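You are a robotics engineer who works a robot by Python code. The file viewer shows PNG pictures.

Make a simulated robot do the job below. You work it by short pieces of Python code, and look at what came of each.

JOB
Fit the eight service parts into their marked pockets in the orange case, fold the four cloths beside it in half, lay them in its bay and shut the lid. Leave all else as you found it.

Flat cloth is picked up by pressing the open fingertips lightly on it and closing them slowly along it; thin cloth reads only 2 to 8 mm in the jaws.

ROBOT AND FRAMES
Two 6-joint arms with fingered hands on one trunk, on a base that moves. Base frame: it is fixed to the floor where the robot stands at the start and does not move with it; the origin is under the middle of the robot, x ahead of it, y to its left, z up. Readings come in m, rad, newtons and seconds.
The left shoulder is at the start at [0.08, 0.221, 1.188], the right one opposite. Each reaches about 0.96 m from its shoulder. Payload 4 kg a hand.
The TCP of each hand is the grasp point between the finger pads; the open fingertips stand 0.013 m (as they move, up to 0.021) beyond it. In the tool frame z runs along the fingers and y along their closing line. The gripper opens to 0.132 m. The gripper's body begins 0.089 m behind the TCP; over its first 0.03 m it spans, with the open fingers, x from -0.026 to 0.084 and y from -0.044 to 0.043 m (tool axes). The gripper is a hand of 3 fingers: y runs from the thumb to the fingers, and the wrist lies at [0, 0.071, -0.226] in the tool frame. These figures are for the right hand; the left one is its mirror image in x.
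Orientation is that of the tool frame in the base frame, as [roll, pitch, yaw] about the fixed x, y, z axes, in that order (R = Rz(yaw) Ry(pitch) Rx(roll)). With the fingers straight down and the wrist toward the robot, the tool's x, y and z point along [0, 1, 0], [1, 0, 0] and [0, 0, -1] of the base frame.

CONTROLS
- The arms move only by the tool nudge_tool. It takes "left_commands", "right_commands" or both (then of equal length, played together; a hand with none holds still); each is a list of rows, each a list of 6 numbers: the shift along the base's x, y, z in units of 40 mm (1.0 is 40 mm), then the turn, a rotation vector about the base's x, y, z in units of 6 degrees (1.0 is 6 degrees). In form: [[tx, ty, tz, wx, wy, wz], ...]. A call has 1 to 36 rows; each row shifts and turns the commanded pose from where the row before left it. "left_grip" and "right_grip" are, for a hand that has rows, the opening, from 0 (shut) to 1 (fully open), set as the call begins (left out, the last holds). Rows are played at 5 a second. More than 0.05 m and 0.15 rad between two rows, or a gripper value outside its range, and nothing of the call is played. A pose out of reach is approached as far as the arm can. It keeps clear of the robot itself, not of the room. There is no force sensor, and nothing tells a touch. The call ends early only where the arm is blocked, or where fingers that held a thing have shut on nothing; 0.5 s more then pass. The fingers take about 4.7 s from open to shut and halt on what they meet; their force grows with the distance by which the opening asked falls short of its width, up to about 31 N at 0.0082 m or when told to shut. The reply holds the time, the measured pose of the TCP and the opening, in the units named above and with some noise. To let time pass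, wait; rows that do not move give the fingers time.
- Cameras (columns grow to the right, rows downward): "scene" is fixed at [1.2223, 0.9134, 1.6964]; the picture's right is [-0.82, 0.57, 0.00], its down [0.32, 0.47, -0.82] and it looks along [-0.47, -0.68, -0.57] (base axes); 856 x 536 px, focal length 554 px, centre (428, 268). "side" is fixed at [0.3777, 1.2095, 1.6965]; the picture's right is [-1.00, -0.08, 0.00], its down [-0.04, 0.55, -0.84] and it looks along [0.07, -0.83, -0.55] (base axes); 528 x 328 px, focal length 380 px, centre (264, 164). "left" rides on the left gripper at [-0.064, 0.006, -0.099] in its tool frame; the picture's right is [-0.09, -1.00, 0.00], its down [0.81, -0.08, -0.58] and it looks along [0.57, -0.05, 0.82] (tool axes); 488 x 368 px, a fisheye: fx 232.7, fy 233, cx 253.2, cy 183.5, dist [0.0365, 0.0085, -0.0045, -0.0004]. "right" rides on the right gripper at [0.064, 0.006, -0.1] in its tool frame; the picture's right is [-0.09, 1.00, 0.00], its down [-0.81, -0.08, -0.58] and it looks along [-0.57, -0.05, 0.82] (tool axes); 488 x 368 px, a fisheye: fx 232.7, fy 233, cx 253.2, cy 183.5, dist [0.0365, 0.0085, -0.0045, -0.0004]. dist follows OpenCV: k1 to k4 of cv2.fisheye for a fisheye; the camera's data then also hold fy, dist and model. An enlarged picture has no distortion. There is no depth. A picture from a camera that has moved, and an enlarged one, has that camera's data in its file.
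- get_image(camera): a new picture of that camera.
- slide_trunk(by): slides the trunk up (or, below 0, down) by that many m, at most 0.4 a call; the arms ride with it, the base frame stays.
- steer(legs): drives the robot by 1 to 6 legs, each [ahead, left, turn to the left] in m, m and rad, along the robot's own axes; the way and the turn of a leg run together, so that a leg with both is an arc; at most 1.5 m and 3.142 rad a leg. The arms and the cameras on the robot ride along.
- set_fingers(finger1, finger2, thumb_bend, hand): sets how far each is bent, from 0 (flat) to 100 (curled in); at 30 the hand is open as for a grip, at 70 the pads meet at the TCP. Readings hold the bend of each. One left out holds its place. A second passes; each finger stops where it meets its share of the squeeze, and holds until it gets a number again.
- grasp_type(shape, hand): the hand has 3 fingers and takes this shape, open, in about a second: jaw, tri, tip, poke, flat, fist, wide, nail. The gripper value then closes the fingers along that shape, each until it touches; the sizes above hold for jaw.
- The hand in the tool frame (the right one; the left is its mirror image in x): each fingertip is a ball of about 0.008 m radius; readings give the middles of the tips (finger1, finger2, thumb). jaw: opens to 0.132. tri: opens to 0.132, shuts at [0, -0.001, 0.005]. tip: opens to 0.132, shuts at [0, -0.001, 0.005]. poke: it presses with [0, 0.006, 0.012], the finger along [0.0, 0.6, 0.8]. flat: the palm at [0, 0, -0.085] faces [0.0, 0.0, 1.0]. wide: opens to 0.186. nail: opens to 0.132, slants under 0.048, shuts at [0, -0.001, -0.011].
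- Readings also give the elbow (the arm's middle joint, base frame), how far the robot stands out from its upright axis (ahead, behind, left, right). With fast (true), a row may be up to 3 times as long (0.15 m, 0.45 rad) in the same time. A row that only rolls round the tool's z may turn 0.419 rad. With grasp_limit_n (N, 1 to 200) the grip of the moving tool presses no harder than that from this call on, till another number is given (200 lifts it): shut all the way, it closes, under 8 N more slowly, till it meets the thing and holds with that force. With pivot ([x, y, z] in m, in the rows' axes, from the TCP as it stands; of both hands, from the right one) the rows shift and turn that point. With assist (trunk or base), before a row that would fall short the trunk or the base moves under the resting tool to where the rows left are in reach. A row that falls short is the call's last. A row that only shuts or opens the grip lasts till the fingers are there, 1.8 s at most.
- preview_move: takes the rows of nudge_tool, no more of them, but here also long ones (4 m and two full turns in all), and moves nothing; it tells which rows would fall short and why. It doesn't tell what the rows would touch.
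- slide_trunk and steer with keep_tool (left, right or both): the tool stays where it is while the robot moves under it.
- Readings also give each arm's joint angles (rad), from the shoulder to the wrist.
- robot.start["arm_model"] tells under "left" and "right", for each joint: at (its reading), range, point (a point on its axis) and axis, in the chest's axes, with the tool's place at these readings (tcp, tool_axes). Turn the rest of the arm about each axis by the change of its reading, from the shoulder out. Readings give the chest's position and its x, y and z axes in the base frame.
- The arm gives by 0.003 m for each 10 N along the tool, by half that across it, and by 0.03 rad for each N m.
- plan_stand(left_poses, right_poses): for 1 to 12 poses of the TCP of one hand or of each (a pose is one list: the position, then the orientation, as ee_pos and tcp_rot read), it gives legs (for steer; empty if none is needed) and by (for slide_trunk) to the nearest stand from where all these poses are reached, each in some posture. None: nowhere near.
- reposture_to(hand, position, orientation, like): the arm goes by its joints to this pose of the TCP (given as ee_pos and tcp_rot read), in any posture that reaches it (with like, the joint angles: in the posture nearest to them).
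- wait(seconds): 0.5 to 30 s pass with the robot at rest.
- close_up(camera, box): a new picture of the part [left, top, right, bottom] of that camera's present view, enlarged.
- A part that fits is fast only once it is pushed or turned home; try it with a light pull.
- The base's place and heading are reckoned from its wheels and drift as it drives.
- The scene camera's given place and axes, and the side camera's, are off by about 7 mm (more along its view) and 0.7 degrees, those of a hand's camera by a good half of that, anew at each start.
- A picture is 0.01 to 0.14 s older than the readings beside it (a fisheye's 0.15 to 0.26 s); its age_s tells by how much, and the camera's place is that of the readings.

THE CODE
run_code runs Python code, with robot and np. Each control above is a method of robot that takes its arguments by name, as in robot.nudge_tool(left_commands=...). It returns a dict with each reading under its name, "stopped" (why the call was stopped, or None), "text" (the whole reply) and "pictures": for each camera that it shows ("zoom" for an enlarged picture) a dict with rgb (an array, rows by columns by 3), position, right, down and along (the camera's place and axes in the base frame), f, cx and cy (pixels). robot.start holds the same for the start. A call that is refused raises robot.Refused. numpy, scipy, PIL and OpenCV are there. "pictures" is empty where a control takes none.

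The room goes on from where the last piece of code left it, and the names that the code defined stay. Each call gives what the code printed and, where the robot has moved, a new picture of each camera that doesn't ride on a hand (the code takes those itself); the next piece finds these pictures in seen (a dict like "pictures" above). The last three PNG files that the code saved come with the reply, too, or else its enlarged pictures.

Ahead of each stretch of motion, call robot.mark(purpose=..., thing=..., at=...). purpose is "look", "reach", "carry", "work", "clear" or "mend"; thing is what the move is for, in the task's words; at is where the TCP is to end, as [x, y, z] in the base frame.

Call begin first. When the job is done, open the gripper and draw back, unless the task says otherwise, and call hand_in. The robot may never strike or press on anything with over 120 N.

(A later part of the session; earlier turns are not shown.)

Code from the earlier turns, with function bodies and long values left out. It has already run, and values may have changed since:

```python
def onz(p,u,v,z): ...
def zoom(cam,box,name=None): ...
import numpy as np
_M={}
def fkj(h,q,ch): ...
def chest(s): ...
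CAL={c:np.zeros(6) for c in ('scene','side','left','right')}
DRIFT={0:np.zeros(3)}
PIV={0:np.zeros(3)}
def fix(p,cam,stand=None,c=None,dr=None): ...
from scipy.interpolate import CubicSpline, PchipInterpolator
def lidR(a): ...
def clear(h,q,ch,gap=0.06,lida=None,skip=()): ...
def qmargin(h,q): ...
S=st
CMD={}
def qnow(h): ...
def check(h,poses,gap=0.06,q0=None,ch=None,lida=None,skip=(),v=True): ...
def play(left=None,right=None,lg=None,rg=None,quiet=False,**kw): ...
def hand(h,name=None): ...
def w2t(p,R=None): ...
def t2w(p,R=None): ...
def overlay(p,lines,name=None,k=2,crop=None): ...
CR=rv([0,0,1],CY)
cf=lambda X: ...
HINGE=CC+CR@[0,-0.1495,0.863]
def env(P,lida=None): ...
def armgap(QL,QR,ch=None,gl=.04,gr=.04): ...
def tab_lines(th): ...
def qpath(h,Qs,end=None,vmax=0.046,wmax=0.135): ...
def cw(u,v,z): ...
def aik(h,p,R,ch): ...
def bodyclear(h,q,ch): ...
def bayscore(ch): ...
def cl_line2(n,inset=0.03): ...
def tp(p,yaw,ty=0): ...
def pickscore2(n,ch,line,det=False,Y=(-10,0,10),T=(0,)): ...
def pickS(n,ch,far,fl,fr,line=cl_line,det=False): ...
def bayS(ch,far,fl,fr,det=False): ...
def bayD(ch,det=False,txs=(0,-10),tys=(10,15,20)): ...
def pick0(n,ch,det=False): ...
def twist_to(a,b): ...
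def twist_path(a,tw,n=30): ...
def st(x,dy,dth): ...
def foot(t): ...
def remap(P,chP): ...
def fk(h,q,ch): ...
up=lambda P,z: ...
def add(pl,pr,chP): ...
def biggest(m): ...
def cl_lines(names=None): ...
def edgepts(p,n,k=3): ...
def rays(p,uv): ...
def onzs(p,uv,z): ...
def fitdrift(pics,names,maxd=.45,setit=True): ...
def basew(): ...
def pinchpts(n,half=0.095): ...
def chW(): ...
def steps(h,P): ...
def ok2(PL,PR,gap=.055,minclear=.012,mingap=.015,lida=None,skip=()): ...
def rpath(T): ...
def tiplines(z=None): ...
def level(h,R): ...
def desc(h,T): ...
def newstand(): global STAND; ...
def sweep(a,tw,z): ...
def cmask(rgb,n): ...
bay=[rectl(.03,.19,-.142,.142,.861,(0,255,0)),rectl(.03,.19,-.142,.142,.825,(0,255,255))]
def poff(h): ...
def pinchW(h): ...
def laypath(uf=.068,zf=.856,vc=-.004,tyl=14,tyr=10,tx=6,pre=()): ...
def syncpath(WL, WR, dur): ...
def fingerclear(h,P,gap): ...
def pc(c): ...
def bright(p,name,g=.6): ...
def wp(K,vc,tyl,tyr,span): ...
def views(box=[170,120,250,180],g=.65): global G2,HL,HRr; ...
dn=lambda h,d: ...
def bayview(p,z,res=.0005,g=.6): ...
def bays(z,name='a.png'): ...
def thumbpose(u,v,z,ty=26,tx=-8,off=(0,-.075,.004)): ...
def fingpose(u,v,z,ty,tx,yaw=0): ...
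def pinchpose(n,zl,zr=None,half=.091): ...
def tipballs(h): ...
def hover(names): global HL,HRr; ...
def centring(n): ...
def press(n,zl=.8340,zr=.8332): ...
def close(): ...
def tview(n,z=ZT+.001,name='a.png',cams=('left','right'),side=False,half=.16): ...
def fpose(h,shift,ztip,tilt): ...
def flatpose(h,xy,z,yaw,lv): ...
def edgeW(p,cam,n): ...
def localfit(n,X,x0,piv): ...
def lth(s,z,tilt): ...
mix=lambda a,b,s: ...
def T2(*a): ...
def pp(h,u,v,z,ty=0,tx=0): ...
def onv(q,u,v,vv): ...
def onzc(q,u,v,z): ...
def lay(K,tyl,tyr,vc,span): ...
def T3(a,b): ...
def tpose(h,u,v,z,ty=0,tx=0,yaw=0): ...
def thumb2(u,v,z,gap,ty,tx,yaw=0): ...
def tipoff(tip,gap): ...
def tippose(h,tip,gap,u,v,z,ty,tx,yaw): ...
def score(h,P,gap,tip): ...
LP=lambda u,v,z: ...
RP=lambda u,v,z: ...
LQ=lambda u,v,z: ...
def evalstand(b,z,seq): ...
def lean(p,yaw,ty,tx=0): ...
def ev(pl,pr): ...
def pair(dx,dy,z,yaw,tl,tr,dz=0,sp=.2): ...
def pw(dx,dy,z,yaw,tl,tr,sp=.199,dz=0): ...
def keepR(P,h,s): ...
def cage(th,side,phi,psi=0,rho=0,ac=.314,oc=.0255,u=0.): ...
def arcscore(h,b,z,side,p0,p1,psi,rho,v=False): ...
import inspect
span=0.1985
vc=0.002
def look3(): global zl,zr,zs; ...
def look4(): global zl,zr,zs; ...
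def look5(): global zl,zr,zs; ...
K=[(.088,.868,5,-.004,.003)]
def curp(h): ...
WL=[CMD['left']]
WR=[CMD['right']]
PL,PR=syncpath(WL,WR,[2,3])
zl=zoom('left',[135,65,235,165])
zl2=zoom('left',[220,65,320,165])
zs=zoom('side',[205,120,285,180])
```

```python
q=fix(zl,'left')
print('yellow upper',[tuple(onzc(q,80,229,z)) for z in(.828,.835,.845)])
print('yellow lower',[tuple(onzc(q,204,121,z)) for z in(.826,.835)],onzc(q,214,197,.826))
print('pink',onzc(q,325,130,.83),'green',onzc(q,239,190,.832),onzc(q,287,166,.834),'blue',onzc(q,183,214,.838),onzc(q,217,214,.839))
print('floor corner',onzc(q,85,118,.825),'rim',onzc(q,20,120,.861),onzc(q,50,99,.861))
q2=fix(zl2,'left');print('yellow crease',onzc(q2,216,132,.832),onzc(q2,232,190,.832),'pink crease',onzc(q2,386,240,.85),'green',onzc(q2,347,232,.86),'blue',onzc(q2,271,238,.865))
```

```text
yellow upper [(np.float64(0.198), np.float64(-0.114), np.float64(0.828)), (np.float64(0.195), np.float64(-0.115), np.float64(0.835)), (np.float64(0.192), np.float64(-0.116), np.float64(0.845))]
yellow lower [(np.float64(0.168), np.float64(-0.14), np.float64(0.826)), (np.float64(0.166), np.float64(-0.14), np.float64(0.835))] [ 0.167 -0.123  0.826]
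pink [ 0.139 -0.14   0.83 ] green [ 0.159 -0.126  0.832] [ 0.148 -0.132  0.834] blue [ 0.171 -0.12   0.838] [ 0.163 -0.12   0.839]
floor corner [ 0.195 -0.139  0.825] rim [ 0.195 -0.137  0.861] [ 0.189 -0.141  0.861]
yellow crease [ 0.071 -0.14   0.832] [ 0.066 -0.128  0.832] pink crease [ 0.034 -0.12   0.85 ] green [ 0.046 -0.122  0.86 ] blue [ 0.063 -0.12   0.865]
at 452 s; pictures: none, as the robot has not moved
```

```python
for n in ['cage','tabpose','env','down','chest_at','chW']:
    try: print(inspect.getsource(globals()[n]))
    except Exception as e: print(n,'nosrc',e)
print(_M['left'][5],_M['right'][5]);print(chW(),qnow('left'),qnow('right'));print(S['left_fingertips'])
```

```text
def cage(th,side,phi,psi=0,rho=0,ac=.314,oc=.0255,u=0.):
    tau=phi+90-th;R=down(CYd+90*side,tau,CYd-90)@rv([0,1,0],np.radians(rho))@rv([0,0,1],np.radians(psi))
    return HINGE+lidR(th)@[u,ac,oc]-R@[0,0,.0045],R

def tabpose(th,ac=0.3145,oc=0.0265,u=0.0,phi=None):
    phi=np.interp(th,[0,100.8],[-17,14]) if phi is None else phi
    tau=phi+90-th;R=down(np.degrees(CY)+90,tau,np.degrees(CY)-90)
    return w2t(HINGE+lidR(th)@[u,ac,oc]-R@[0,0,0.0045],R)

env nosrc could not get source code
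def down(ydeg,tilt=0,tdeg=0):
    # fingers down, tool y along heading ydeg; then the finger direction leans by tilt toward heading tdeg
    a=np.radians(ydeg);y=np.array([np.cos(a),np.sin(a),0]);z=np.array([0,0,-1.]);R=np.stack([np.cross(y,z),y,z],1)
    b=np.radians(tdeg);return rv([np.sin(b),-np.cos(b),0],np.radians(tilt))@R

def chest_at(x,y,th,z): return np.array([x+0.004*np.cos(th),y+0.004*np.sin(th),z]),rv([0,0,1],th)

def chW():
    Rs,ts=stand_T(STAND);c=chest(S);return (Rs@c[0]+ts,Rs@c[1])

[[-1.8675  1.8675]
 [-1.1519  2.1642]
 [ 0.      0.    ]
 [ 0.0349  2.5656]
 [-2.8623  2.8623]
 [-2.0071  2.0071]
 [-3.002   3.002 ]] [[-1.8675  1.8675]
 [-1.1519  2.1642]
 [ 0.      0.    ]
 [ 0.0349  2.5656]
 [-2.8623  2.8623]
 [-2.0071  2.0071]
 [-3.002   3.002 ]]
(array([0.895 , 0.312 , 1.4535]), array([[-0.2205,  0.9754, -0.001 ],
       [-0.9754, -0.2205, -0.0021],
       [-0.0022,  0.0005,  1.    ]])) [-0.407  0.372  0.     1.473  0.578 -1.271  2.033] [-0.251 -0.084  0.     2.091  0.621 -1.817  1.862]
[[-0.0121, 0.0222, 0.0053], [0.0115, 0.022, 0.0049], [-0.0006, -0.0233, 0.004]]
at 452 s; pictures: none, as the robot has not moved
```

```python
c=chW();b=(c[0][0]+.0009,c[0][1]+.0039,np.arctan2(c[1][1,0],c[1][0,0]));print(b)
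import itertools
for h in('left','right'):
  for side in(1,-1):
    res=[]
    for z in(1.4535,):
      for p0,p1,psi,rho in itertools.product((5,14,22,30),(-15,-22,-28,-35),(-15,0,15),(-30,-20,-10,0,10,20,30)):
        r=arcscore(h,b,z,side,p0,p1,psi,rho)
        if r and r[1]>.02 and r[2][0]>.008:res.append((r[0],z,p0,p1,psi,rho,r[1:]))
    res.sort(key=lambda x:-x[0]);print(h,side,len(res))
    for r in res[:4]:print('   ',r)
    for r in [x for x in res if x[4]==0 and abs(x[5])<=10][:4]:print('  *',r)
```

```text
(np.float64(0.8959082733480855), np.float64(0.3159160809498998), np.float64(-1.7931397447800952))
left 1 139
    (0.52, 1.4535, 5, -35, 0, 30, (0.087, (0.051, 'lid', 'cam', 0), array([-0.39,  1.  ,  0.  ,  0.93,  0.04, -1.18, -2.39]), array([-1.35, -0.04,  0.  ,  1.32, -1.86, -1.17, -0.9 ])))
    (0.52, 1.4535, 14, -35, 0, 30, (0.087, (0.051, 'lid', 'cam', 0), array([-0.41,  0.9 ,  0.  ,  1.11, -0.04, -1.12, -2.4 ]), array([-1.35, -0.04,  0.  ,  1.32, -1.86, -1.17, -0.9 ])))
    (0.52, 1.4535, 22, -35, 0, 30, (0.087, (0.051, 'lid', 'cam', 0), array([-0.43,  0.81,  0.  ,  1.23, -0.11, -1.04, -2.41]), array([-1.35, -0.04,  0.  ,  1.32, -1.86, -1.17, -0.9 ])))
    (0.52, 1.4535, 30, -35, 0, 30, (0.087, (0.048, 'lid', 'cam', 100.8), array([-0.45,  0.74,  0.  ,  1.32, -0.19, -0.94, -2.41]), array([-1.35, -0.04,  0.  ,  1.32, -1.86, -1.17, -0.9 ])))
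  * (0.45, 1.4535, 14, -35, 0, 10, (0.064, (0.074, 'sill', 'tip', 100.8), array([-0.5 ,  1.08,  0.  ,  0.82, -0.34, -1.21, -2.42]), array([-1.42,  0.16,  0.  ,  1.14, -1.7 , -1.46, -1.18])))
  * (0.45, 1.4535, 22, -35, 0, 10, (0.064, (0.075, 'sill', 'tip', 100.8), array([-0.53,  0.97,  0.  ,  1.  , -0.43, -1.17, -2.41]), array([-1.42,  0.16,  0.  ,  1.14, -1.7 , -1.46, -1.18])))
  * (0.45, 1.4535, 30, -35, 0, 10, (0.064, (0.076, 'lid', 'palm', 0), array([-0.56,  0.88,  0.  ,  1.13, -0.53, -1.1 , -2.39]), array([-1.42,  0.16,  0.  ,  1.14, -1.7 , -1.46, -1.18])))
  * (0.43, 1.4535, 5, -28, 0, 10, (0.063, (0.054, 'table', 'wrist', 0), array([-0.47,  1.27,  0.  ,  0.46, -0.24, -1.17, -2.42]), array([-1.44,  0.2 ,  0.  ,  0.99, -1.81, -1.54, -1.09])))
left -1 0
right 1 8
    (0.17, 1.4535, 30, -22, 15, 30, (0.096, (0.015, 'table', 'wrist', 0), array([-0.34,  0.67,  0.  ,  1.43, -0.81, -1.17, -2.82]), array([-1.04, -0.46,  0.  ,  1.5 , -1.93, -1.68, -0.99])))
    (0.16, 1.4535, 30, -28, 15, 30, (0.095, (0.036, 'table', 'wrist', 0), array([-0.34,  0.67,  0.  ,  1.43, -0.81, -1.17, -2.82]), array([-1.03, -0.49,  0.  ,  1.59, -1.87, -1.6 , -1.09])))
    (0.14, 1.4535, 30, -22, 15, 20, (0.093, (0.024, 'table', 'wrist', 0), array([-0.29,  0.66,  0.  ,  1.51, -0.6 , -1.19, -2.85]), array([-0.97, -0.56,  0.  ,  1.57, -2.01, -1.51, -0.83])))
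    (0.14, 1.4535, 30, -35, 15, 30, (0.095, (0.06, 'table', 'wrist', 0), array([-0.34,  0.67,  0.  ,  1.43, -0.81, -1.17, -2.82]), array([-1.  , -0.51,  0.  ,  1.69, -1.79, -1.5 , -1.22])))
right -1 0
at 452 s; pictures: none, as the robot has not moved
```

```python
za=zoom('left',[265,70,365,170]);zb=zoom('right',[270,100,370,200]);zc=zoom('right',[120,110,220,210])
for p,cam,n in((za,'left','a.png'),(zb,'right','b.png'),(zc,'right','c.png')):
    q=fix(p,cam);q['rgb']=(255*(p['rgb']/255.)**.65).astype('uint8');overlay(q,bay,n)
print([np.round(cf(x),4) for x in bay[0][0]],[np.round(cf(x),4) for x in bay[1][0]]);print(DRIFT,PIV[5],CAL)
```

```text
[array([ 0.03 , -0.142,  0.861]), array([ 0.19 , -0.142,  0.861]), array([0.19 , 0.142, 0.861]), array([0.03 , 0.142, 0.861]), array([ 0.03 , -0.142,  0.861])] [array([ 0.03 , -0.142,  0.825]), array([ 0.19 , -0.142,  0.825]), array([0.19 , 0.142, 0.825]), array([0.03 , 0.142, 0.825]), array([ 0.03 , -0.142,  0.825])]
{0: array([0., 0., 0.]), 1: array([-0.0007, -0.0005,  0.003 ]), 2: array([-0.0192, -0.004 ,  0.0083]), 3: array([-0.0123, -0.005 ,  0.0126]), 4: array([-0.0082, -0.0026,  0.0072]), 5: array([-0.0082, -0.0038,  0.0072])} [0.9029 0.3216 0.    ] {'scene': array([-0.0035, -0.003 ,  0.0055,  0.0018, -0.0079, -0.0034]), 'side': array([-0.0024,  0.0033, -0.0024, -0.0001,  0.0033,  0.0013]), 'left': array([ 0.0008, -0.0013, -0.009 ,  0.0012,  0.002 ,  0.0021]), 'right': array([-0.0005,  0.0005,  0.0131, -0.0002,  0.0046, -0.0026])}
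at 452 s; pictures: a.png, b.png, c.png
```

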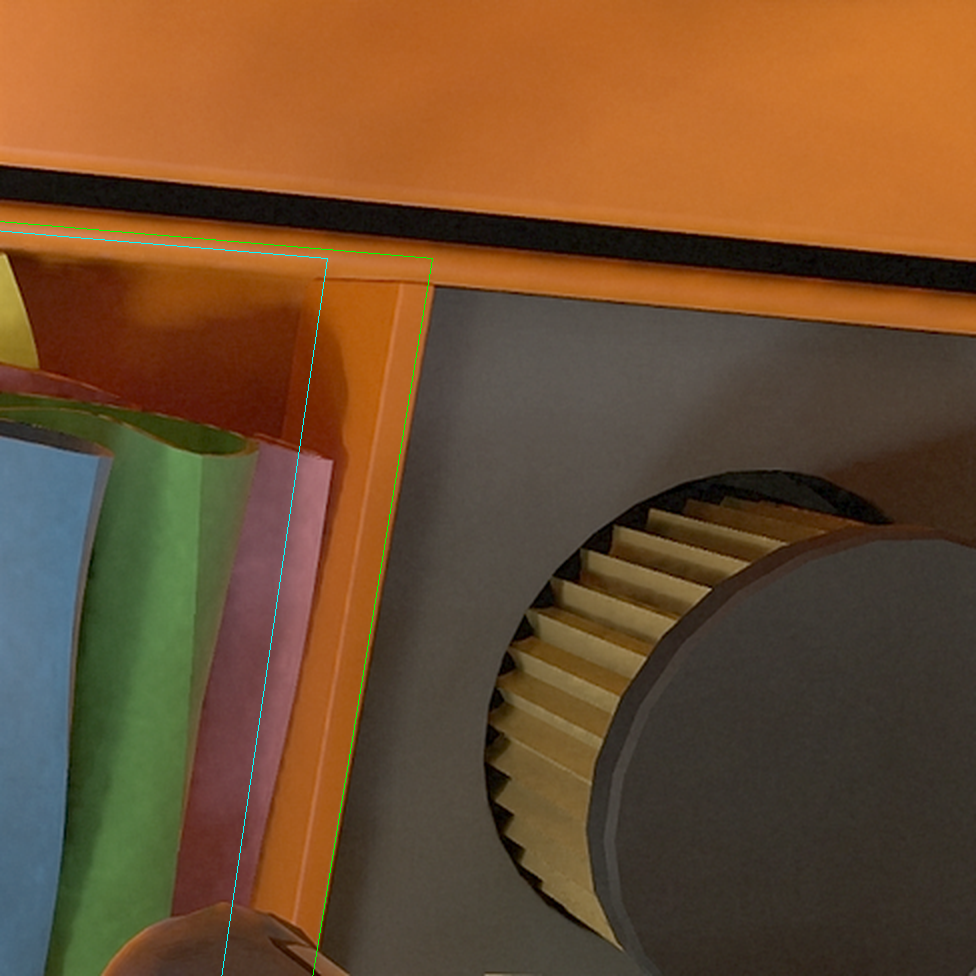

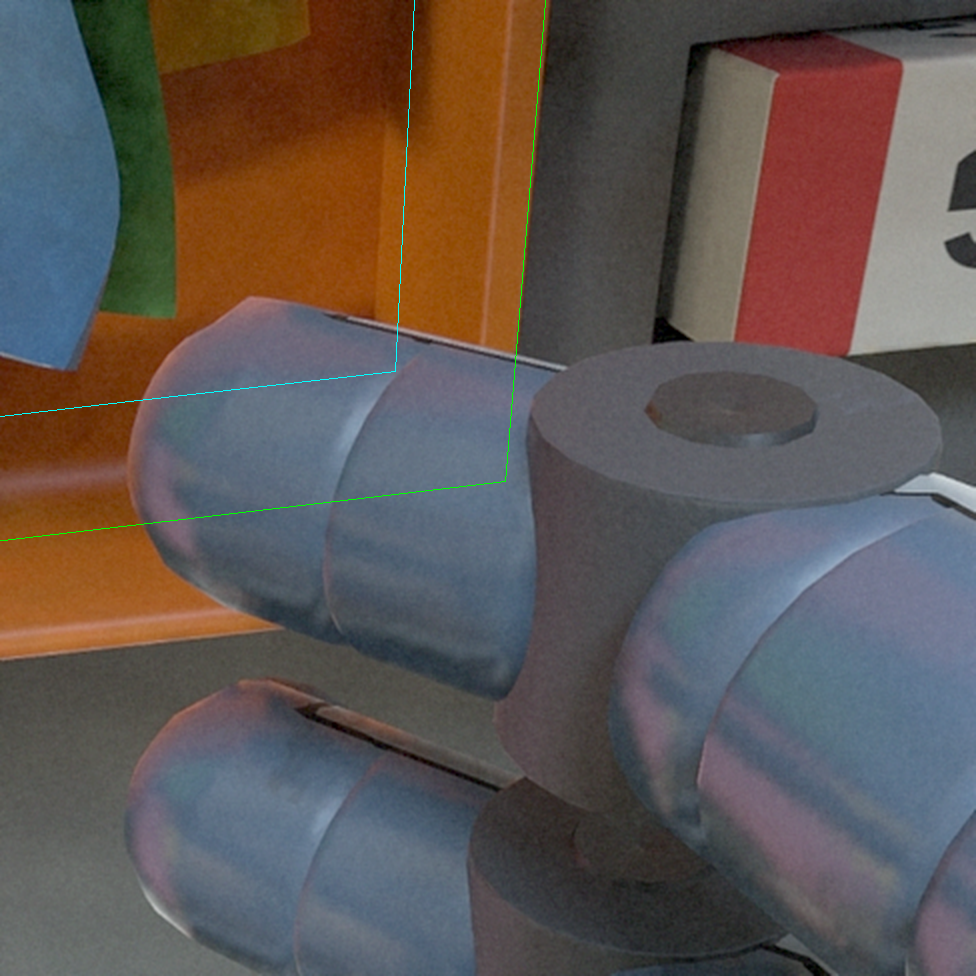

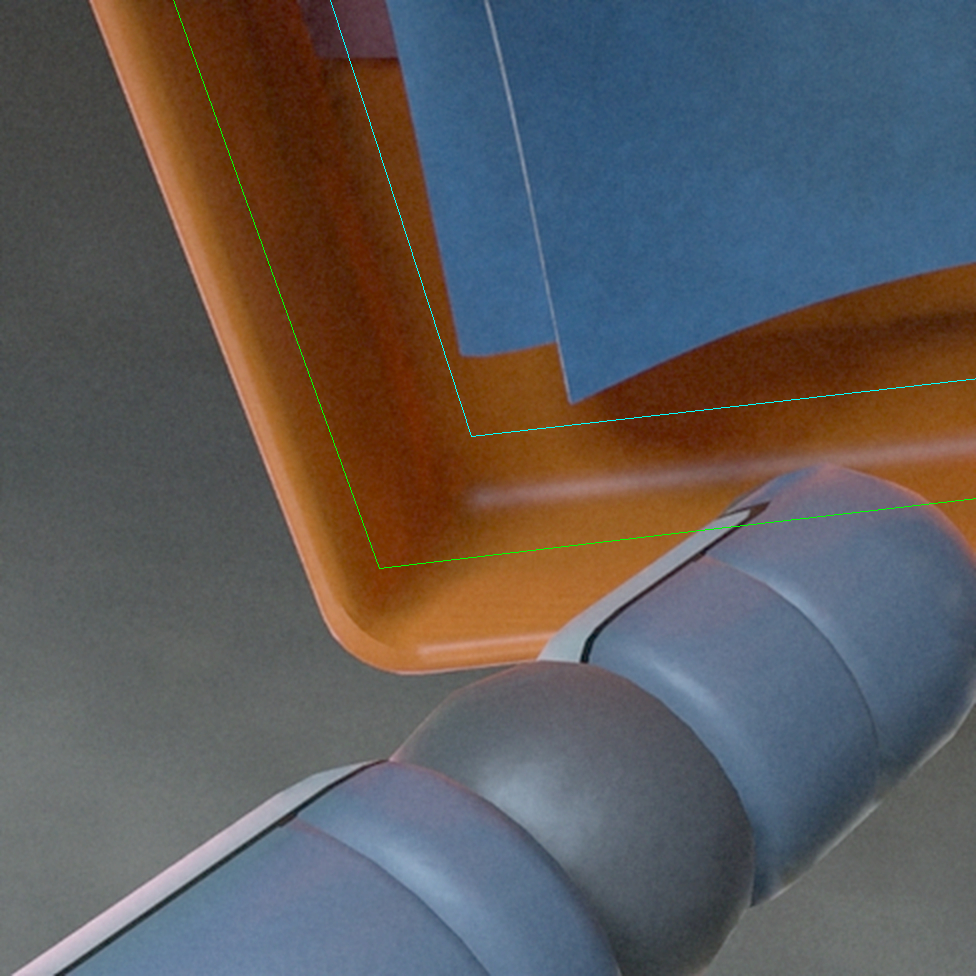

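```python
qa,qb,qc=fix(za,'left'),fix(zb,'right'),fix(zc,'right')
f=lambda q,x,y,z=.861:np.round(cf(onz(q,x/2,y/2,z)),4)
print('far inner',f(qa,435,286),f(qa,970,335),'divider',f(qa,402,283),f(qa,435,286),'far outer',f(qa,435,238),f(qa,970,290))
print('front outer',f(qb,0,658),f(qb,270,630),f(qc,420,673),'side outer',f(qc,90,0),f(qc,310,590),'divider R',f(qb,512,0),f(qb,548,0))
q=fix(zl,'left');print('L side outer',f(q,8,220),f(q,105,975),'far outer',f(q,70,153),f(q,510,193))
print(cf(HINGE),cf(HINGE+lidR(0)@[0,.301,0]),cf(HINGE+lidR(0)@[0,.3225,.021]))
```

```text
far inner [ 0.0293 -0.1394  0.861 ] [-0.0332 -0.1389  0.861 ] divider [ 0.033  -0.1394  0.861 ] [ 0.0293 -0.1394  0.861 ] far outer [ 0.0301 -0.144   0.861 ] [-0.0318 -0.1434  0.861 ]
front outer [0.0835 0.1554 0.861 ] [0.0545 0.1559 0.861 ] [0.1898 0.1547 0.861 ] side outer [0.1971 0.0839 0.861 ] [0.1979 0.1435 0.861 ] divider R [0.0332 0.0948 0.861 ] [0.0299 0.0951 0.861 ]
L side outer [ 0.1978 -0.1384  0.861 ] [ 0.1989 -0.0598  0.861 ] far outer [ 0.1912 -0.1449  0.861 ] [ 0.1494 -0.1447  0.861 ]
[ 0.     -0.1495  0.863 ] [0.     0.1515 0.863 ] [0.    0.173 0.884]
at 452 s; pictures: none, as the robot has not moved
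```

```python
DRIFT[5]=DRIFT[5]-np.r_[(CR@[.003,.005,0])[:2],0];print(DRIFT[5])
ch=chest(S);RHO=6
def phif(th): return np.interp(th,[0,60,100.8],[-28,-2,14])
def shelf(th,gap,af=.3135,of=.0125,phi=None,rho=RHO):
    # pose with the middles of the two finger tips at (af, of) in the lid's frame
    phi=phif(th) if phi is None else phi
    X,R=cage(th,1,phi,0,rho)
    return w2t(HINGE+lidR(th)@[0,af,of]-R@[0,gap/2+.008,.005],R)
def cg(th,ac=.3145,oc=.0255,phi=None,rho=RHO): return w2t(*cage(th,1,phif(th) if phi is None else phi,0,rho,ac,oc))
QA=[]
for th in(100.8,90,76,60,45,30,15,0):
    P=cg(th) if th>=60 else shelf(th,.045)
    q=aik('left',*P,ch);QA.append(q);g=.014 if th>=60 else .045
    cl=clear('left',q,chW(),g,th,('low',))
    print(th,np.round(q,2),'m %.2f j%d'%qmargin('left',q),'body %.3f'%bodyclear('left',q,ch),{k:(round(float(d),3),n) for k,(d,n) in cl.items() if d<.06})
P=shelf(0,.045,af=.355,of=.006);q=aik('left',*P,ch);QA.append(q);print('out',np.round(q,2),qmargin('left',q),bodyclear('left',q,ch),{k:(round(float(d),3),n) for k,(d,n) in clear('left',q,chW(),.045,0,('low',)).items() if d<.06})
for q1 in(0,.2,.4,.6,.8):
  for q2,q4 in((-.08,2.09),(.2,2.1),(.4,2.0)):
    qr=np.array([q1,q2,0,q4,.62,-1.7,1.86]);p=t2w(fkj('right',qr,ch)[0])
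    print(q1,q2,q4,np.round(p,3),armgap(QA,[qr],ch,.045,.13),round(min(d for d,n in clear('right',qr,chW(),.13,100.8).values()),3),round(min(d for th in(80,60,40,20,0) for d,n in clear('right',qr,chW(),.13,th).values()),3))
```

```text
[-0.0116 -0.0086  0.0072]
100.8 [-0.52  1.1   0.    0.79 -0.39 -1.24 -2.43] m 0.57 j7 body 0.155 {'lid': (0.004, 'tip')}
90 [-0.61  0.88  0.    1.24 -0.49 -1.38 -2.45] m 0.55 j7 body 0.144 {'lid': (0.005, 'tip')}
76 [-0.74  0.67  0.    1.58 -0.66 -1.44 -2.43] m 0.57 j7 body 0.130 {'lid': (0.007, 'tip')}
60 [-0.92  0.45  0.    1.8  -0.9  -1.4  -2.32] m 0.60 j6 body 0.115 {'lid': (0.008, 'tip')}
45 [-1.07  0.3   0.    1.83 -1.14 -1.34 -2.14] m 0.66 j6 body 0.109 {'lid': (0.007, 'tip')}
30 [-1.23  0.17  0.    1.73 -1.4  -1.34 -1.85] m 0.63 j1 body 0.083 {'lid': (0.007, 'tip')}
15 [-1.35  0.13  0.    1.47 -1.63 -1.42 -1.53] m 0.51 j1 body 0.071 {'lid': (0.007, 'tip')}
0 [-1.42  0.22  0.    1.02 -1.8  -1.56 -1.18] m 0.45 j6 body 0.066 {'table': (0.041, 'fing'), 'case': (0.014, 'tip'), 'lid': (0.007, 'tip')}
out [-1.51  0.23  0.    0.98 -1.77 -1.65 -1.17] (np.float64(0.3550648943446859), 1) 0.054596237298167316 {'table': (0.035, 'fing'), 'case': (0.051, 'tip'), 'lid': (0.025, 'tip')}
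0 -0.08 2.09 [ 0.627 -0.101  0.963] (-0.059, 'wrist', 'fore', 6) 0.168 -0.026
0 0.2 2.1 [ 0.6   -0.219  1.091] (-0.085, 'wrist', 'elbow', 6) 0.108 -0.013
0 0.4 2.0 [ 0.585 -0.285  1.159] (-0.067, 'wrist', 'elbow', 5) 0.055 -0.009
0.2 -0.08 2.09 [ 0.552 -0.087  0.963] (-0.045, 'wrist', 'fore', 6) 0.168 -0.022
0.2 0.2 2.1 [ 0.502 -0.198  1.091] (-0.072, 'wrist', 'elbow', 6) 0.109 -0.015
0.2 0.4 2.0 [ 0.474 -0.259  1.159] (-0.045, 'wrist', 'elbow', 5) 0.06 -0.007
0.4 -0.08 2.09 [ 0.481 -0.059  0.962] (-0.04, 'wrist', 'elbow', 6) 0.168 -0.015
0.4 0.2 2.1 [ 0.41  -0.157  1.091] (-0.055, 'wrist', 'elbow', 6) 0.131 -0.01
0.4 0.4 2.0 [ 0.371 -0.212  1.159] (-0.019, 'wrist', 'elbow', 5) 0.087 -0.008
0.6 -0.08 2.09 [ 0.417 -0.016  0.962] (-0.038, 'wrist', 'elbow', 6) 0.168 -0.008
0.6 0.2 2.1 [ 0.328 -0.099  1.09 ] (-0.038, 'wrist', 'elbow', 6) 0.179 0.035
0.6 0.4 2.0 [ 0.279 -0.145  1.159] (0.007, 'wrist', 'upper', 5) 0.166 0.087
0.8 -0.08 2.09 [0.363 0.038 0.962] (-0.037, 'wrist', 'elbow', 6) 0.178 0.027
0.8 0.2 2.1 [ 0.259 -0.025  1.09 ] (-0.021, 'wrist', 'elbow', 6) 0.203 0.121
0.8 0.4 2.0 [ 0.202 -0.06   1.159] (0.031, 'wrist', 'upper', 5) 0.232 0.184
at 452 s; pictures: none, as the robot has not moved
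```

```python
THS=np.r_[100.8,np.arange(95,-1,-5)]
QA=[aik('left',*(cg(th) if th>=60 else shelf(th,.045)),ch) for th in THS]+[aik('left',*shelf(0,.045,af=.36,of=.006),ch)]
q0=qnow('right');res=[]
for q1 in np.arange(.3,1.45,.1):
  for q2 in np.arange(-.7,1.0,.1):
    for q4 in(1.5,1.8,2.09):
      qr=np.array([q1,q2,0,q4,.62,-1.7,1.86]);g=armgap(QA,[qr],ch,.045,.13)
      if g[0]<.04: continue
      c=min(d for th in(100.8,70,40,0) for d,n in clear('right',qr,chW(),.13,th,('low',)).values())
      if c<.04: continue
      res.append((round(np.linalg.norm((qr-q0)*[1,1,1,.7,0,0,0]),2),np.round(qr[:4],2),np.round(t2w(fkj('right',qr,ch)[0]),3),g,round(c,3),round(bodyclear('right',qr,ch),3)))
res.sort(key=lambda x:x[0])
for r in res[:12]:print(r)
print(env(np.array([[0.2,0,1.0]]),100.8).keys())
```

```text
(np.float64(1.16), array([0.6 , 0.7 , 0.  , 2.09]), array([ 0.244, -0.176,  1.372]), (0.045, 'wrist', 'upper', 12), np.float64(0.154), np.float64(0.183))
(np.float64(1.17), array([0.6, 0.7, 0. , 1.8]), array([ 0.217, -0.202,  1.266]), (0.045, 'wrist', 'upper', 12), np.float64(0.154), np.float64(0.183))
(np.float64(1.17), array([0.7 , 0.6 , 0.  , 2.09]), array([ 0.209, -0.126,  1.311]), (0.047, 'wrist', 'upper', 13), np.float64(0.172), np.float64(0.177))
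(np.float64(1.19), array([0.7, 0.6, 0. , 1.8]), array([ 0.188, -0.142,  1.201]), (0.047, 'wrist', 'upper', 13), np.float64(0.172), np.float64(0.177))
(np.float64(1.2), array([0.8 , 0.5 , 0.  , 2.09]), array([ 0.186, -0.07 ,  1.251]), (0.047, 'wrist', 'upper', 14), np.float64(0.197), np.float64(0.169))
(np.float64(1.22), array([0.8, 0.5, 0. , 1.8]), array([ 0.173, -0.078,  1.139]), (0.047, 'wrist', 'upper', 14), np.float64(0.19), np.float64(0.169))
(np.float64(1.23), array([0.6, 0.7, 0. , 1.5]), array([ 0.213, -0.205,  1.149]), (0.045, 'wrist', 'upper', 12), np.float64(0.142), np.float64(0.183))
(np.float64(1.23), array([0.6 , 0.8 , 0.  , 2.09]), array([ 0.24 , -0.18 ,  1.434]), (0.059, 'wrist', 'upper', 12), np.float64(0.158), np.float64(0.189))
(np.float64(1.23), array([0.7 , 0.7 , 0.  , 2.09]), array([ 0.2  , -0.133,  1.372]), (0.062, 'wrist', 'upper', 12), np.float64(0.17), np.float64(0.183))
(np.float64(1.24), array([0.5 , 0.9 , 0.  , 2.09]), array([ 0.289, -0.218,  1.496]), (0.05, 'wrist', 'upper', 11), np.float64(0.152), np.float64(0.193))
(np.float64(1.24), array([0.6, 0.8, 0. , 1.8]), array([ 0.205, -0.212,  1.332]), (0.059, 'wrist', 'upper', 12), np.float64(0.158), np.float64(0.189))
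(np.float64(1.24), array([0.7, 0.6, 0. , 1.5]), array([ 0.194, -0.138,  1.085]), (0.047, 'wrist', 'upper', 13), np.float64(0.155), np.float64(0.177))
dict_keys(['table', 'table2', 'case', 'lid', 'wall', 'sill', 'window', 'wallR'])
at 452 s; pictures: none, as the robot has not moved
```

```python
sc=fix(seen['scene'],'scene');print('shelf feet',onz(sc,572,328,0),onz(sc,775,500,0))
def phif(th): return np.interp(th,[0,60,100.8],[-28,-3,8])
PRE=cg(100.8,ac=.35);qpre=aik('left',*PRE,ch);qin=aik('left',*cg(100.8),ch);print(np.round(qpre,2),np.round(qin,2),cf(t2w(PRE[0])))
qL=qnow('left')
def midq(u,v,z,f):
    # arm joints for this TCP place, with the wrist joints a share f of the way
    q=qL+(qpre-qL)*f;X=w2t(cw(u,v,z))
    for _ in range(40):
        p,R,pts,axs=fkj('left',q,ch);J=np.cross(axs,p-pts).T[:,[0,1,3]];q[[0,1,3]]+=np.linalg.solve(J,X-p)*.7
    return q
Qm=[midq(.085,-.07,1.08,.28),midq(.045,-.11,1.2,.6),midq(.012,-.19,1.228,.86)]
for q in Qm:print(np.round(q,2))
PL=qpath('left',Qm+[qpre],end=PRE,wmax=.145)
qpark=np.array([.8,.6,0,1.8,.45,-1.6,1.86])
PR=qpath('right',[qpark],vmax=.036)
print(len(PL),len(PR))
PRf=PR+[PR[-1]]*(len(PL)-len(PR))
ok2(PL,PRf,gap=.03)
print(np.round([cf(t2w(p[0])) for p in PL[::3]],3));print(np.round([cf(t2w(p[0])) for p in PR[::3]],3))
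```

```text
shelf feet [-0.4307 -0.3522  0.    ] [-0.3479  0.6513 -0.    ]
[-0.5   1.3   0.    0.51 -0.32 -1.24 -2.44] [-0.5   1.22  0.    0.57 -0.33 -1.22 -2.43] [ 0.0005 -0.2404  1.2065]
[-0.53  0.06  0.    1.97  0.33 -1.26  0.78]
[-0.44  0.23  0.    1.96  0.04 -1.25 -0.65]
[ -0.44 -62.19   0.   114.72  -0.2   -1.24  -1.81]
1354 22
left 1354 rows; ik err 1.4884; max dq 6.00; margin 0.00 j4 @25 {'table': (-0.074, 'wrist', 1219), 'table2': (-0.011, 'wrist', 1296), 'case': (-0.052, 'palm', 963), 'lid': (-0.001, 'fing', 361), 'window': (0.031, 'tip', 967)} end q [-0.5   1.3   0.    0.51 -0.32 -1.24 -2.44]
right 1354 rows; ik err 0.0000; max dq 0.06; margin 0.20 j6 @0 {} end q [ 0.8   0.6   0.    1.79  0.44 -1.59  1.86]
Traceback (most recent call last):
  File "code267", line 18, in <module>
    ok2(PL,PRf,gap=.03)
    ~~~^^^^^^^^^^^^^^^^
  File "code107", line 17, in ok2
    assert max(np.linalg.norm(fkj(h,q,ch)[0]-p[0]) for q,p in zip(Q,P))<.002,'ik '+h
           ^^^^^^^^^^^^^^^^^^^^^^^^^^^^^^^^^^^^^^^^^^^^^^^^^^^^^^^^^^^^^^^^^
AssertionError: ik left
at 452 s; pictures: none, as the robot has not moved
```

```python
def midq(u,v,z,f):
    q=qL+(qpre-qL)*f;X=w2t(cw(u,v,z))
    for _ in range(200):
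        p,R,pts,axs=fkj('left',q,ch);J=np.cross(axs,p-pts).T[:,[0,1,3]];d=J.T@np.linalg.solve(J@J.T+1e-3*np.eye(3),X-p);q[[0,1,3]]+=np.clip(d,-.1,.1)
    assert np.linalg.norm(X-p)<.002,np.linalg.norm(X-p)
    return q
PRE=cg(100.8,ac=.35,phi=12);qpre=aik('left',*PRE,ch);print(np.round(qpre,2))
def linq(W,n=21):
    Q=np.array(W);s=np.r_[0,np.cumsum(np.abs(np.diff(Q,axis=0)).max(1))];f=PchipInterpolator(s,Q)
    for x in np.linspace(0,s[-1],n):
        q=f(x);print(np.round(q,2),np.round(cf(t2w(fkj('left',q,ch)[0])),3),{k:(round(float(d),3),n) for k,(d,n) in clear('left',q,chW(),.03,100.8,('low',)).items() if d<.06})
linq([qL,qpre],13)
```

```text
[-0.51  1.21  0.    0.69 -0.36 -1.27 -2.45]
[-0.41  0.37  0.    1.47  0.58 -1.27  2.03] [ 0.093 -0.092  0.961] {'lid': (0.056, 'cam')}
[-0.42  0.44  0.    1.41  0.5  -1.27  1.66] [ 0.086 -0.151  0.985] {'lid': (0.025, 'cam')}
[-0.42  0.51  0.    1.34  0.42 -1.27  1.29] [ 0.07  -0.2    1.019] {'lid': (-0.004, 'tip')}
[-0.43  0.58  0.    1.28  0.34 -1.27  0.91] [ 0.045 -0.238  1.059] {'lid': (-0.009, 'tip'), 'sill': (0.052, 'tip')}
[-0.44  0.65  0.    1.21  0.26 -1.27  0.54] [ 0.014 -0.261  1.098] {'lid': (-0.014, 'fing'), 'sill': (0.029, 'tip')}
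[-0.45  0.72  0.    1.15  0.19 -1.27  0.17] [-0.02  -0.271  1.131] {'lid': (-0.018, 'palm'), 'sill': (0.03, 'tip')}
[-0.46  0.79  0.    1.08  0.11 -1.27 -0.21] [-0.05  -0.269  1.155] {'lid': (-0.013, 'palm'), 'sill': (0.04, 'tip')}
[-0.47  0.86  0.    1.02  0.03 -1.27 -0.58] [-0.073 -0.259  1.17 ] {'lid': (-0.011, 'fing'), 'sill': (0.049, 'tip')}
[-0.48  0.93  0.    0.95 -0.05 -1.27 -0.96] [-0.085 -0.247  1.176] {'lid': (0.002, 'fing'), 'sill': (0.059, 'tip')}
[-0.48  1.    0.    0.89 -0.13 -1.27 -1.33] [-0.082 -0.236  1.177] {'lid': (0.008, 'tip')}
[-0.49  1.07  0.    0.82 -0.21 -1.27 -1.7 ] [-0.065 -0.23   1.179] {'lid': (0.013, 'tip')}
[-0.5   1.14  0.    0.76 -0.28 -1.27 -2.08] [-0.036 -0.231  1.188] {'lid': (0.018, 'tip')}
[-0.51  1.21  0.    0.69 -0.36 -1.27 -2.45] [ 0.001 -0.24   1.207] {'lid': (0.039, 'tip')}
at 452 s; pictures: none, as the robot has not moved
```

```python
def mix(a,b):
    q=qL+(qpre-qL)*b;q[1]=a[0];q[3]=a[1];q[5]=a[2];return q
for j7 in np.linspace(2,-2.45,7):
    q=qpre.copy();q[6]=j7;p,R,pts,_=fkj('left',q,ch);print(round(j7,2),np.round(cf(t2w(p)),3),np.round(cf(t2w(pts[5])),3),np.round(CR.T@t2w(p,R)[1][:,2],2))
W=[qL,mix((.42,1.78,-1.45),.22),mix((.66,1.68,-1.52),.52),mix((.98,1.18,-1.42),.8),qpre]
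linq(W,21)
```

```text
2.0 [ 0.095 -0.326  1.272] [ 0.024 -0.165  1.429] [ 0.57 -0.63 -0.53]
1.26 [ 0.06  -0.366  1.311] [ 0.024 -0.165  1.429] [ 0.32 -0.91 -0.25]
0.52 [-0.003 -0.376  1.326] [ 0.024 -0.165  1.429] [-0.13 -0.98 -0.15]
-0.23 [-0.061 -0.35   1.31 ] [ 0.024 -0.165  1.429] [-0.54 -0.8  -0.26]
-0.97 [-0.084 -0.302  1.27 ] [ 0.024 -0.165  1.429] [-0.7  -0.46 -0.54]
-1.71 [-0.059 -0.258  1.229] [ 0.024 -0.165  1.429] [-0.52 -0.15 -0.84]
-2.45 [ 0.001 -0.24   1.207] [ 0.024 -0.165  1.429] [-0.1  -0.02 -0.99]
[-0.41  0.37  0.    1.47  0.58 -1.27  2.03] [ 0.093 -0.092  0.961] {'lid': (0.056, 'cam')}
[-0.41  0.38  0.    1.58  0.53 -1.32  1.81] [ 0.094 -0.12   1.008] {'lid': (0.043, 'cam')}
[-0.42  0.38  0.    1.67  0.48 -1.37  1.58] [ 0.093 -0.143  1.06 ] {'lid': (0.044, 'fing')}
[-0.42  0.4   0.    1.74  0.44 -1.41  1.36] [ 0.089 -0.16   1.109] {'lid': (0.019, 'fing')}
[-0.43  0.41  0.    1.78  0.39 -1.44  1.14] [ 0.084 -0.172  1.147] {'lid': (0.009, 'tip')}
[-0.43  0.43  0.    1.78  0.34 -1.46  0.91] [ 0.074 -0.182  1.172] {'lid': (0.015, 'tip')}
[-0.44  0.46  0.    1.77  0.3  -1.48  0.69] [ 0.061 -0.191  1.199] {'lid': (0.026, 'tip')}
[-0.44  0.5   0.    1.76  0.25 -1.49  0.46] [ 0.044 -0.197  1.227] {'lid': (0.046, 'tip')}
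[-0.45  0.54  0.    1.74  0.2  -1.51  0.24] [ 0.027 -0.2    1.255] {}
[-0.45  0.59  0.    1.72  0.15 -1.52  0.02] [ 0.009 -0.201  1.28 ] {}
[-0.46  0.64  0.    1.69  0.11 -1.52 -0.21] [-0.007 -0.2    1.302] {}
[-0.46  0.69  0.    1.66  0.06 -1.52 -0.43] [-0.022 -0.199  1.316] {}
[-0.47  0.74  0.    1.59  0.01 -1.51 -0.66] [-0.037 -0.2    1.319] {}
[-0.47  0.8   0.    1.5  -0.03 -1.49 -0.88] [-0.05  -0.204  1.312] {}
[-0.48  0.86  0.    1.4  -0.08 -1.47 -1.1 ] [-0.06  -0.209  1.298] {}
[-0.48  0.92  0.    1.29 -0.13 -1.45 -1.33] [-0.064 -0.214  1.281] {}
[-0.49  0.98  0.    1.18 -0.18 -1.42 -1.55] [-0.062 -0.218  1.265] {}
[-0.5   1.04  0.    1.07 -0.22 -1.39 -1.78] [-0.053 -0.222  1.249] {}
[-0.5   1.09  0.    0.95 -0.27 -1.35 -2.  ] [-0.04  -0.227  1.233] {}
[-0.51  1.15  0.    0.83 -0.32 -1.31 -2.23] [-0.022 -0.233  1.218] {'lid': (0.048, 'tip')}
[-0.51  1.21  0.    0.69 -0.36 -1.27 -2.45] [ 0.001 -0.24   1.207] {'lid': (0.039, 'tip')}
at 452 s; pictures: none, as the robot has not moved
```

```python
W=[qL,mix((.27,1.84,-1.36),.22),mix((.52,1.82,-1.45),.52),mix((.93,1.26,-1.41),.8),qpre]
linq(W,15)
PL=qpath('left',W[1:],end=PRE,wmax=.145)
PR=qpath('right',[qpark],vmax=.036)
print(len(PL),len(PR))
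PRf=PR+[PR[-1]]*(len(PL)-len(PR))
ok2(PL,PRf,gap=.03,minclear=.03,mingap=.025,skip=('low',))
print(np.round([cf(t2w(p[0])) for p in PR[::3]],3))
```

```text
[-0.41  0.37  0.    1.47  0.58 -1.27  2.03] [ 0.093 -0.092  0.961] {'lid': (0.056, 'cam')}
[-0.41  0.31  0.    1.64  0.51 -1.3   1.71] [ 0.104 -0.115  1.006] {'lid': (0.042, 'fing')}
[-0.42  0.28  0.    1.78  0.44 -1.33  1.39] [ 0.108 -0.134  1.063] {'lid': (0.041, 'fing')}
[-0.43  0.27  0.    1.84  0.38 -1.36  1.07] [ 0.104 -0.146  1.103] {'lid': (0.03, 'tip')}
[-0.44  0.29  0.    1.84  0.31 -1.38  0.75] [ 0.089 -0.156  1.13 ] {'lid': (0.022, 'tip')}
[-0.44  0.34  0.    1.84  0.24 -1.41  0.43] [ 0.065 -0.167  1.175] {'lid': (0.032, 'tip')}
[-0.45  0.42  0.    1.83  0.17 -1.44  0.11] [ 0.038 -0.172  1.228] {'lid': (0.053, 'tip')}
[-0.46  0.5   0.    1.82  0.11 -1.45 -0.21] [ 0.014 -0.172  1.278] {}
[-0.47  0.58  0.    1.78  0.04 -1.45 -0.53] [-0.009 -0.172  1.31 ] {}
[-0.47  0.69  0.    1.66 -0.03 -1.44 -0.85] [-0.034 -0.183  1.31 ] {}
[-0.48  0.8   0.    1.48 -0.09 -1.43 -1.17] [-0.053 -0.198  1.291] {}
[-0.49  0.91  0.    1.29 -0.16 -1.41 -1.49] [-0.058 -0.21   1.268] {}
[-0.5   1.01  0.    1.12 -0.23 -1.39 -1.81] [-0.049 -0.219  1.247] {}
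[-0.5   1.11  0.    0.91 -0.3  -1.33 -2.13] [-0.029 -0.23   1.225] {'lid': (0.054, 'tip')}
[-0.51  1.21  0.    0.69 -0.36 -1.27 -2.45] [ 0.001 -0.24   1.207] {'lid': (0.039, 'tip')}
37 22
left 37 rows; ik err 0.0000; max dq 0.14; margin 0.55 j7 @36 {'lid': (0.019, 'tip', 11)} end q [-0.51  1.21  0.    0.69 -0.36 -1.27 -2.45]
right 37 rows; ik err 0.0000; max dq 0.06; margin 0.20 j6 @0 {} end q [ 0.8   0.6   0.    1.79  0.44 -1.59  1.86]
arm gap (0.021, 'palm', 'cam', 1) body 0.108 steps [0.024 0.143] [0.035 0.079]
Traceback (most recent call last):
  File "code270", line 7, in <module>
    ok2(PL,PRf,gap=.03,minclear=.03,mingap=.025,skip=('low',))
    ~~~^^^^^^^^^^^^^^^^^^^^^^^^^^^^^^^^^^^^^^^^^^^^^^^^^^^^^^^
  File "code107", line 21, in ok2
    assert c>minclear and g[0]>mingap and b>.02
           ^^^^^^^^^^^^^^^^^^^^^^^^^^^^^^^^^^^^
AssertionError
at 452 s; pictures: scene, side
```

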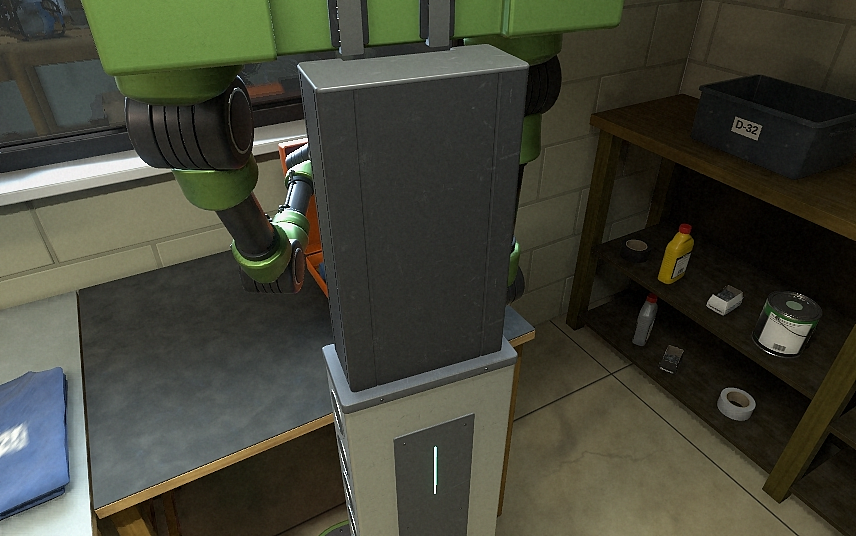

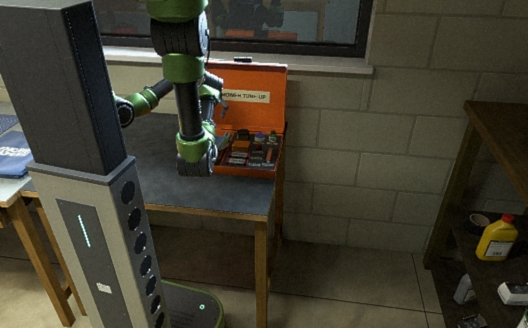

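```python
best=[]
qR=qnow('right')
PR=qpath('right',[qR+(qpark-qR)*[.35,.08,0,.1,.3,.3,.3],qpark],vmax=.04);QR=check('right',PR,gap=.03,skip=('low',))
for a,b_,c_ in itertools.product([(.3,1.75,-1.3),(.28,1.85,-1.3),(.22,1.9,-1.3),(.3,1.9,-1.35)],[(.28,2.05,-1.36),(.35,2.0,-1.4),(.3,2.0,-1.3),(.4,1.95,-1.4)],[(.6,1.8,-1.4),(.65,1.7,-1.35)]):
    W=[qL,mix(a,.15),mix(b_,.35),mix(c_,.6),mix((.95,1.22,-1.36),.82),qpre]
    Q=np.array(W);s=np.r_[0,np.cumsum(np.abs(np.diff(Q,axis=0)).max(1))];f=PchipInterpolator(s,Q);QL=[f(x) for x in np.linspace(0,s[-1],36)[1:]]
    c=min(clear('left',q,chW(),.03,100.8,('low',))['lid'][0] for q in QL);g=armgap(QL,QR,ch,.03,.03)
    best.append((round(min(c,g[0]),3),round(c,3),g,a,b_,c_,W))
best.sort(key=lambda x:-x[0])
for r in best[:5]:print(r[:6])
W=best[0][6];PL=qpath('left',W[1:],end=PRE,wmax=.147);print(len(PL),len(PR),steps('left',PL));linq(W,13)
```

```text
right 19 rows; ik err 0.0000; max dq 0.10; margin 0.20 j6 @0 {} end q [ 0.8   0.6   0.    1.79  0.44 -1.59  1.86]
(0.037, np.float64(0.039), (0.037, 'palm', 'cam', 0), (0.22, 1.9, -1.3), (0.28, 2.05, -1.36), (0.6, 1.8, -1.4))
(0.037, np.float64(0.039), (0.037, 'palm', 'cam', 0), (0.22, 1.9, -1.3), (0.28, 2.05, -1.36), (0.65, 1.7, -1.35))
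(0.037, np.float64(0.039), (0.037, 'palm', 'cam', 0), (0.22, 1.9, -1.3), (0.35, 2.0, -1.4), (0.6, 1.8, -1.4))
(0.037, np.float64(0.039), (0.037, 'palm', 'cam', 0), (0.22, 1.9, -1.3), (0.35, 2.0, -1.4), (0.65, 1.7, -1.35))
(0.037, np.float64(0.039), (0.037, 'palm', 'cam', 0), (0.22, 1.9, -1.3), (0.3, 2.0, -1.3), (0.6, 1.8, -1.4))
37 19 (np.float64(0.025686726253954906), 0.14550275758526351)
[-0.41  0.37  0.    1.47  0.58 -1.27  2.03] [ 0.093 -0.092  0.961] {'lid': (0.056, 'cam')}
[-0.42  0.26  0.    1.76  0.5  -1.29  1.66] [ 0.111 -0.111  1.03 ] {'lid': (0.052, 'tip')}
[-0.42  0.22  0.    1.92  0.42 -1.3   1.29] [ 0.116 -0.128  1.107] {'lid': (0.044, 'tip')}
[-0.43  0.24  0.    2.01  0.34 -1.33  0.91] [ 0.107 -0.139  1.183] {'lid': (0.053, 'tip')}
[-0.44  0.27  0.    2.05  0.26 -1.36  0.54] [ 0.091 -0.141  1.244] {}
[-0.45  0.33  0.    2.03  0.19 -1.37  0.17] [ 0.064 -0.143  1.283] {}
[-0.46  0.45  0.    1.94  0.11 -1.39 -0.21] [ 0.028 -0.153  1.314] {}
[-0.47  0.58  0.    1.82  0.03 -1.4  -0.58] [-0.008 -0.166  1.334] {}
[-0.48  0.7   0.    1.66 -0.05 -1.4  -0.96] [-0.038 -0.182  1.328] {}
[-0.48  0.84  0.    1.43 -0.13 -1.38 -1.33] [-0.058 -0.205  1.294] {}
[-0.49  0.97  0.    1.18 -0.21 -1.36 -1.7 ] [-0.057 -0.22   1.257] {}
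[-0.5   1.09  0.    0.94 -0.28 -1.32 -2.08] [-0.036 -0.231  1.228] {'lid': (0.056, 'tip')}
[-0.51  1.21  0.    0.69 -0.36 -1.27 -2.45] [ 0.001 -0.24   1.207] {'lid': (0.039, 'tip')}
at 452 s; pictures: none, as the robot has not moved
```

```python
PL=qpath('left',W[1:],end=PRE,wmax=.151);print(len(PL),steps('left',PL));assert len(PL)<=36 and steps('left',PL)[1]<.1499
PRf=PR+[PR[-1]]*(len(PL)-len(PR))
ok2(PL,PRf,gap=.03,minclear=.03,mingap=.025,skip=('low',))
QL=check('left',PL,gap=.03,v=False);QR=check('right',PRf,gap=.13,skip=('low',));print(armgap(QL[4:],QR[4:],ch,.03,.13))
robot.mark(purpose='reach',thing='tab of the lid',at=list(map(float,cg(100.8)[0])))
play(PL,PRf,lg=.018/.132,rg=1.0,grasp_limit_n=200)
HL=hand('left');q=fix(HL,'left');q['rgb']=(255*(HL['rgb']/255.)**.7).astype('uint8');overlay(q,tab_lines(100.8),'a.png')
G2=zoom('side',[215,35,275,75]);q=fix(G2,'side');q['rgb']=(255*(G2['rgb']/255.)**.7).astype('uint8');overlay(q,tab_lines(100.8),'b.png')
```

```text
36 (np.float64(0.026395723209124852), 0.14970175548786147)
left 36 rows; ik err 0.0000; max dq 0.14; margin 0.52 j4 @12 {'lid': (0.039, 'tip', 35)} end q [-0.51  1.21  0.    0.69 -0.36 -1.27 -2.45]
right 36 rows; ik err 0.0000; max dq 0.10; margin 0.20 j6 @0 {} end q [ 0.8   0.6   0.    1.79  0.44 -1.59  1.86]
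arm gap (0.04, 'palm', 'cam', 0) body 0.104 steps [0.026 0.15 ] [0.039 0.112]
right 36 rows; ik err 0.0000; max dq 0.10; margin 0.20 j6 @0 {} end q [ 0.8   0.6   0.    1.79  0.44 -1.59  1.86]
(0.127, 'palm', 'palm', 0)
t 460.0 left [ 0.6007 -0.399   1.2059] err mm [ 1.6 -0.3 -0.6] deg [-0.01  0.19 -0.06] gap 0.0177 q [-0.51   1.173  0.     0.768 -0.358 -1.3   -2.464] chest z 1.4535
t 460.0 right [ 0.12   -0.0613  1.2092] err mm [ 2.  -0.3 -0.3] deg [0.31 0.03 0.06] gap 0.1311 q [ 0.796  0.597  0.     1.813  0.443 -1.607  1.866] chest z 1.4535
at 460 s; pictures: scene, side, a.png, b.png
```

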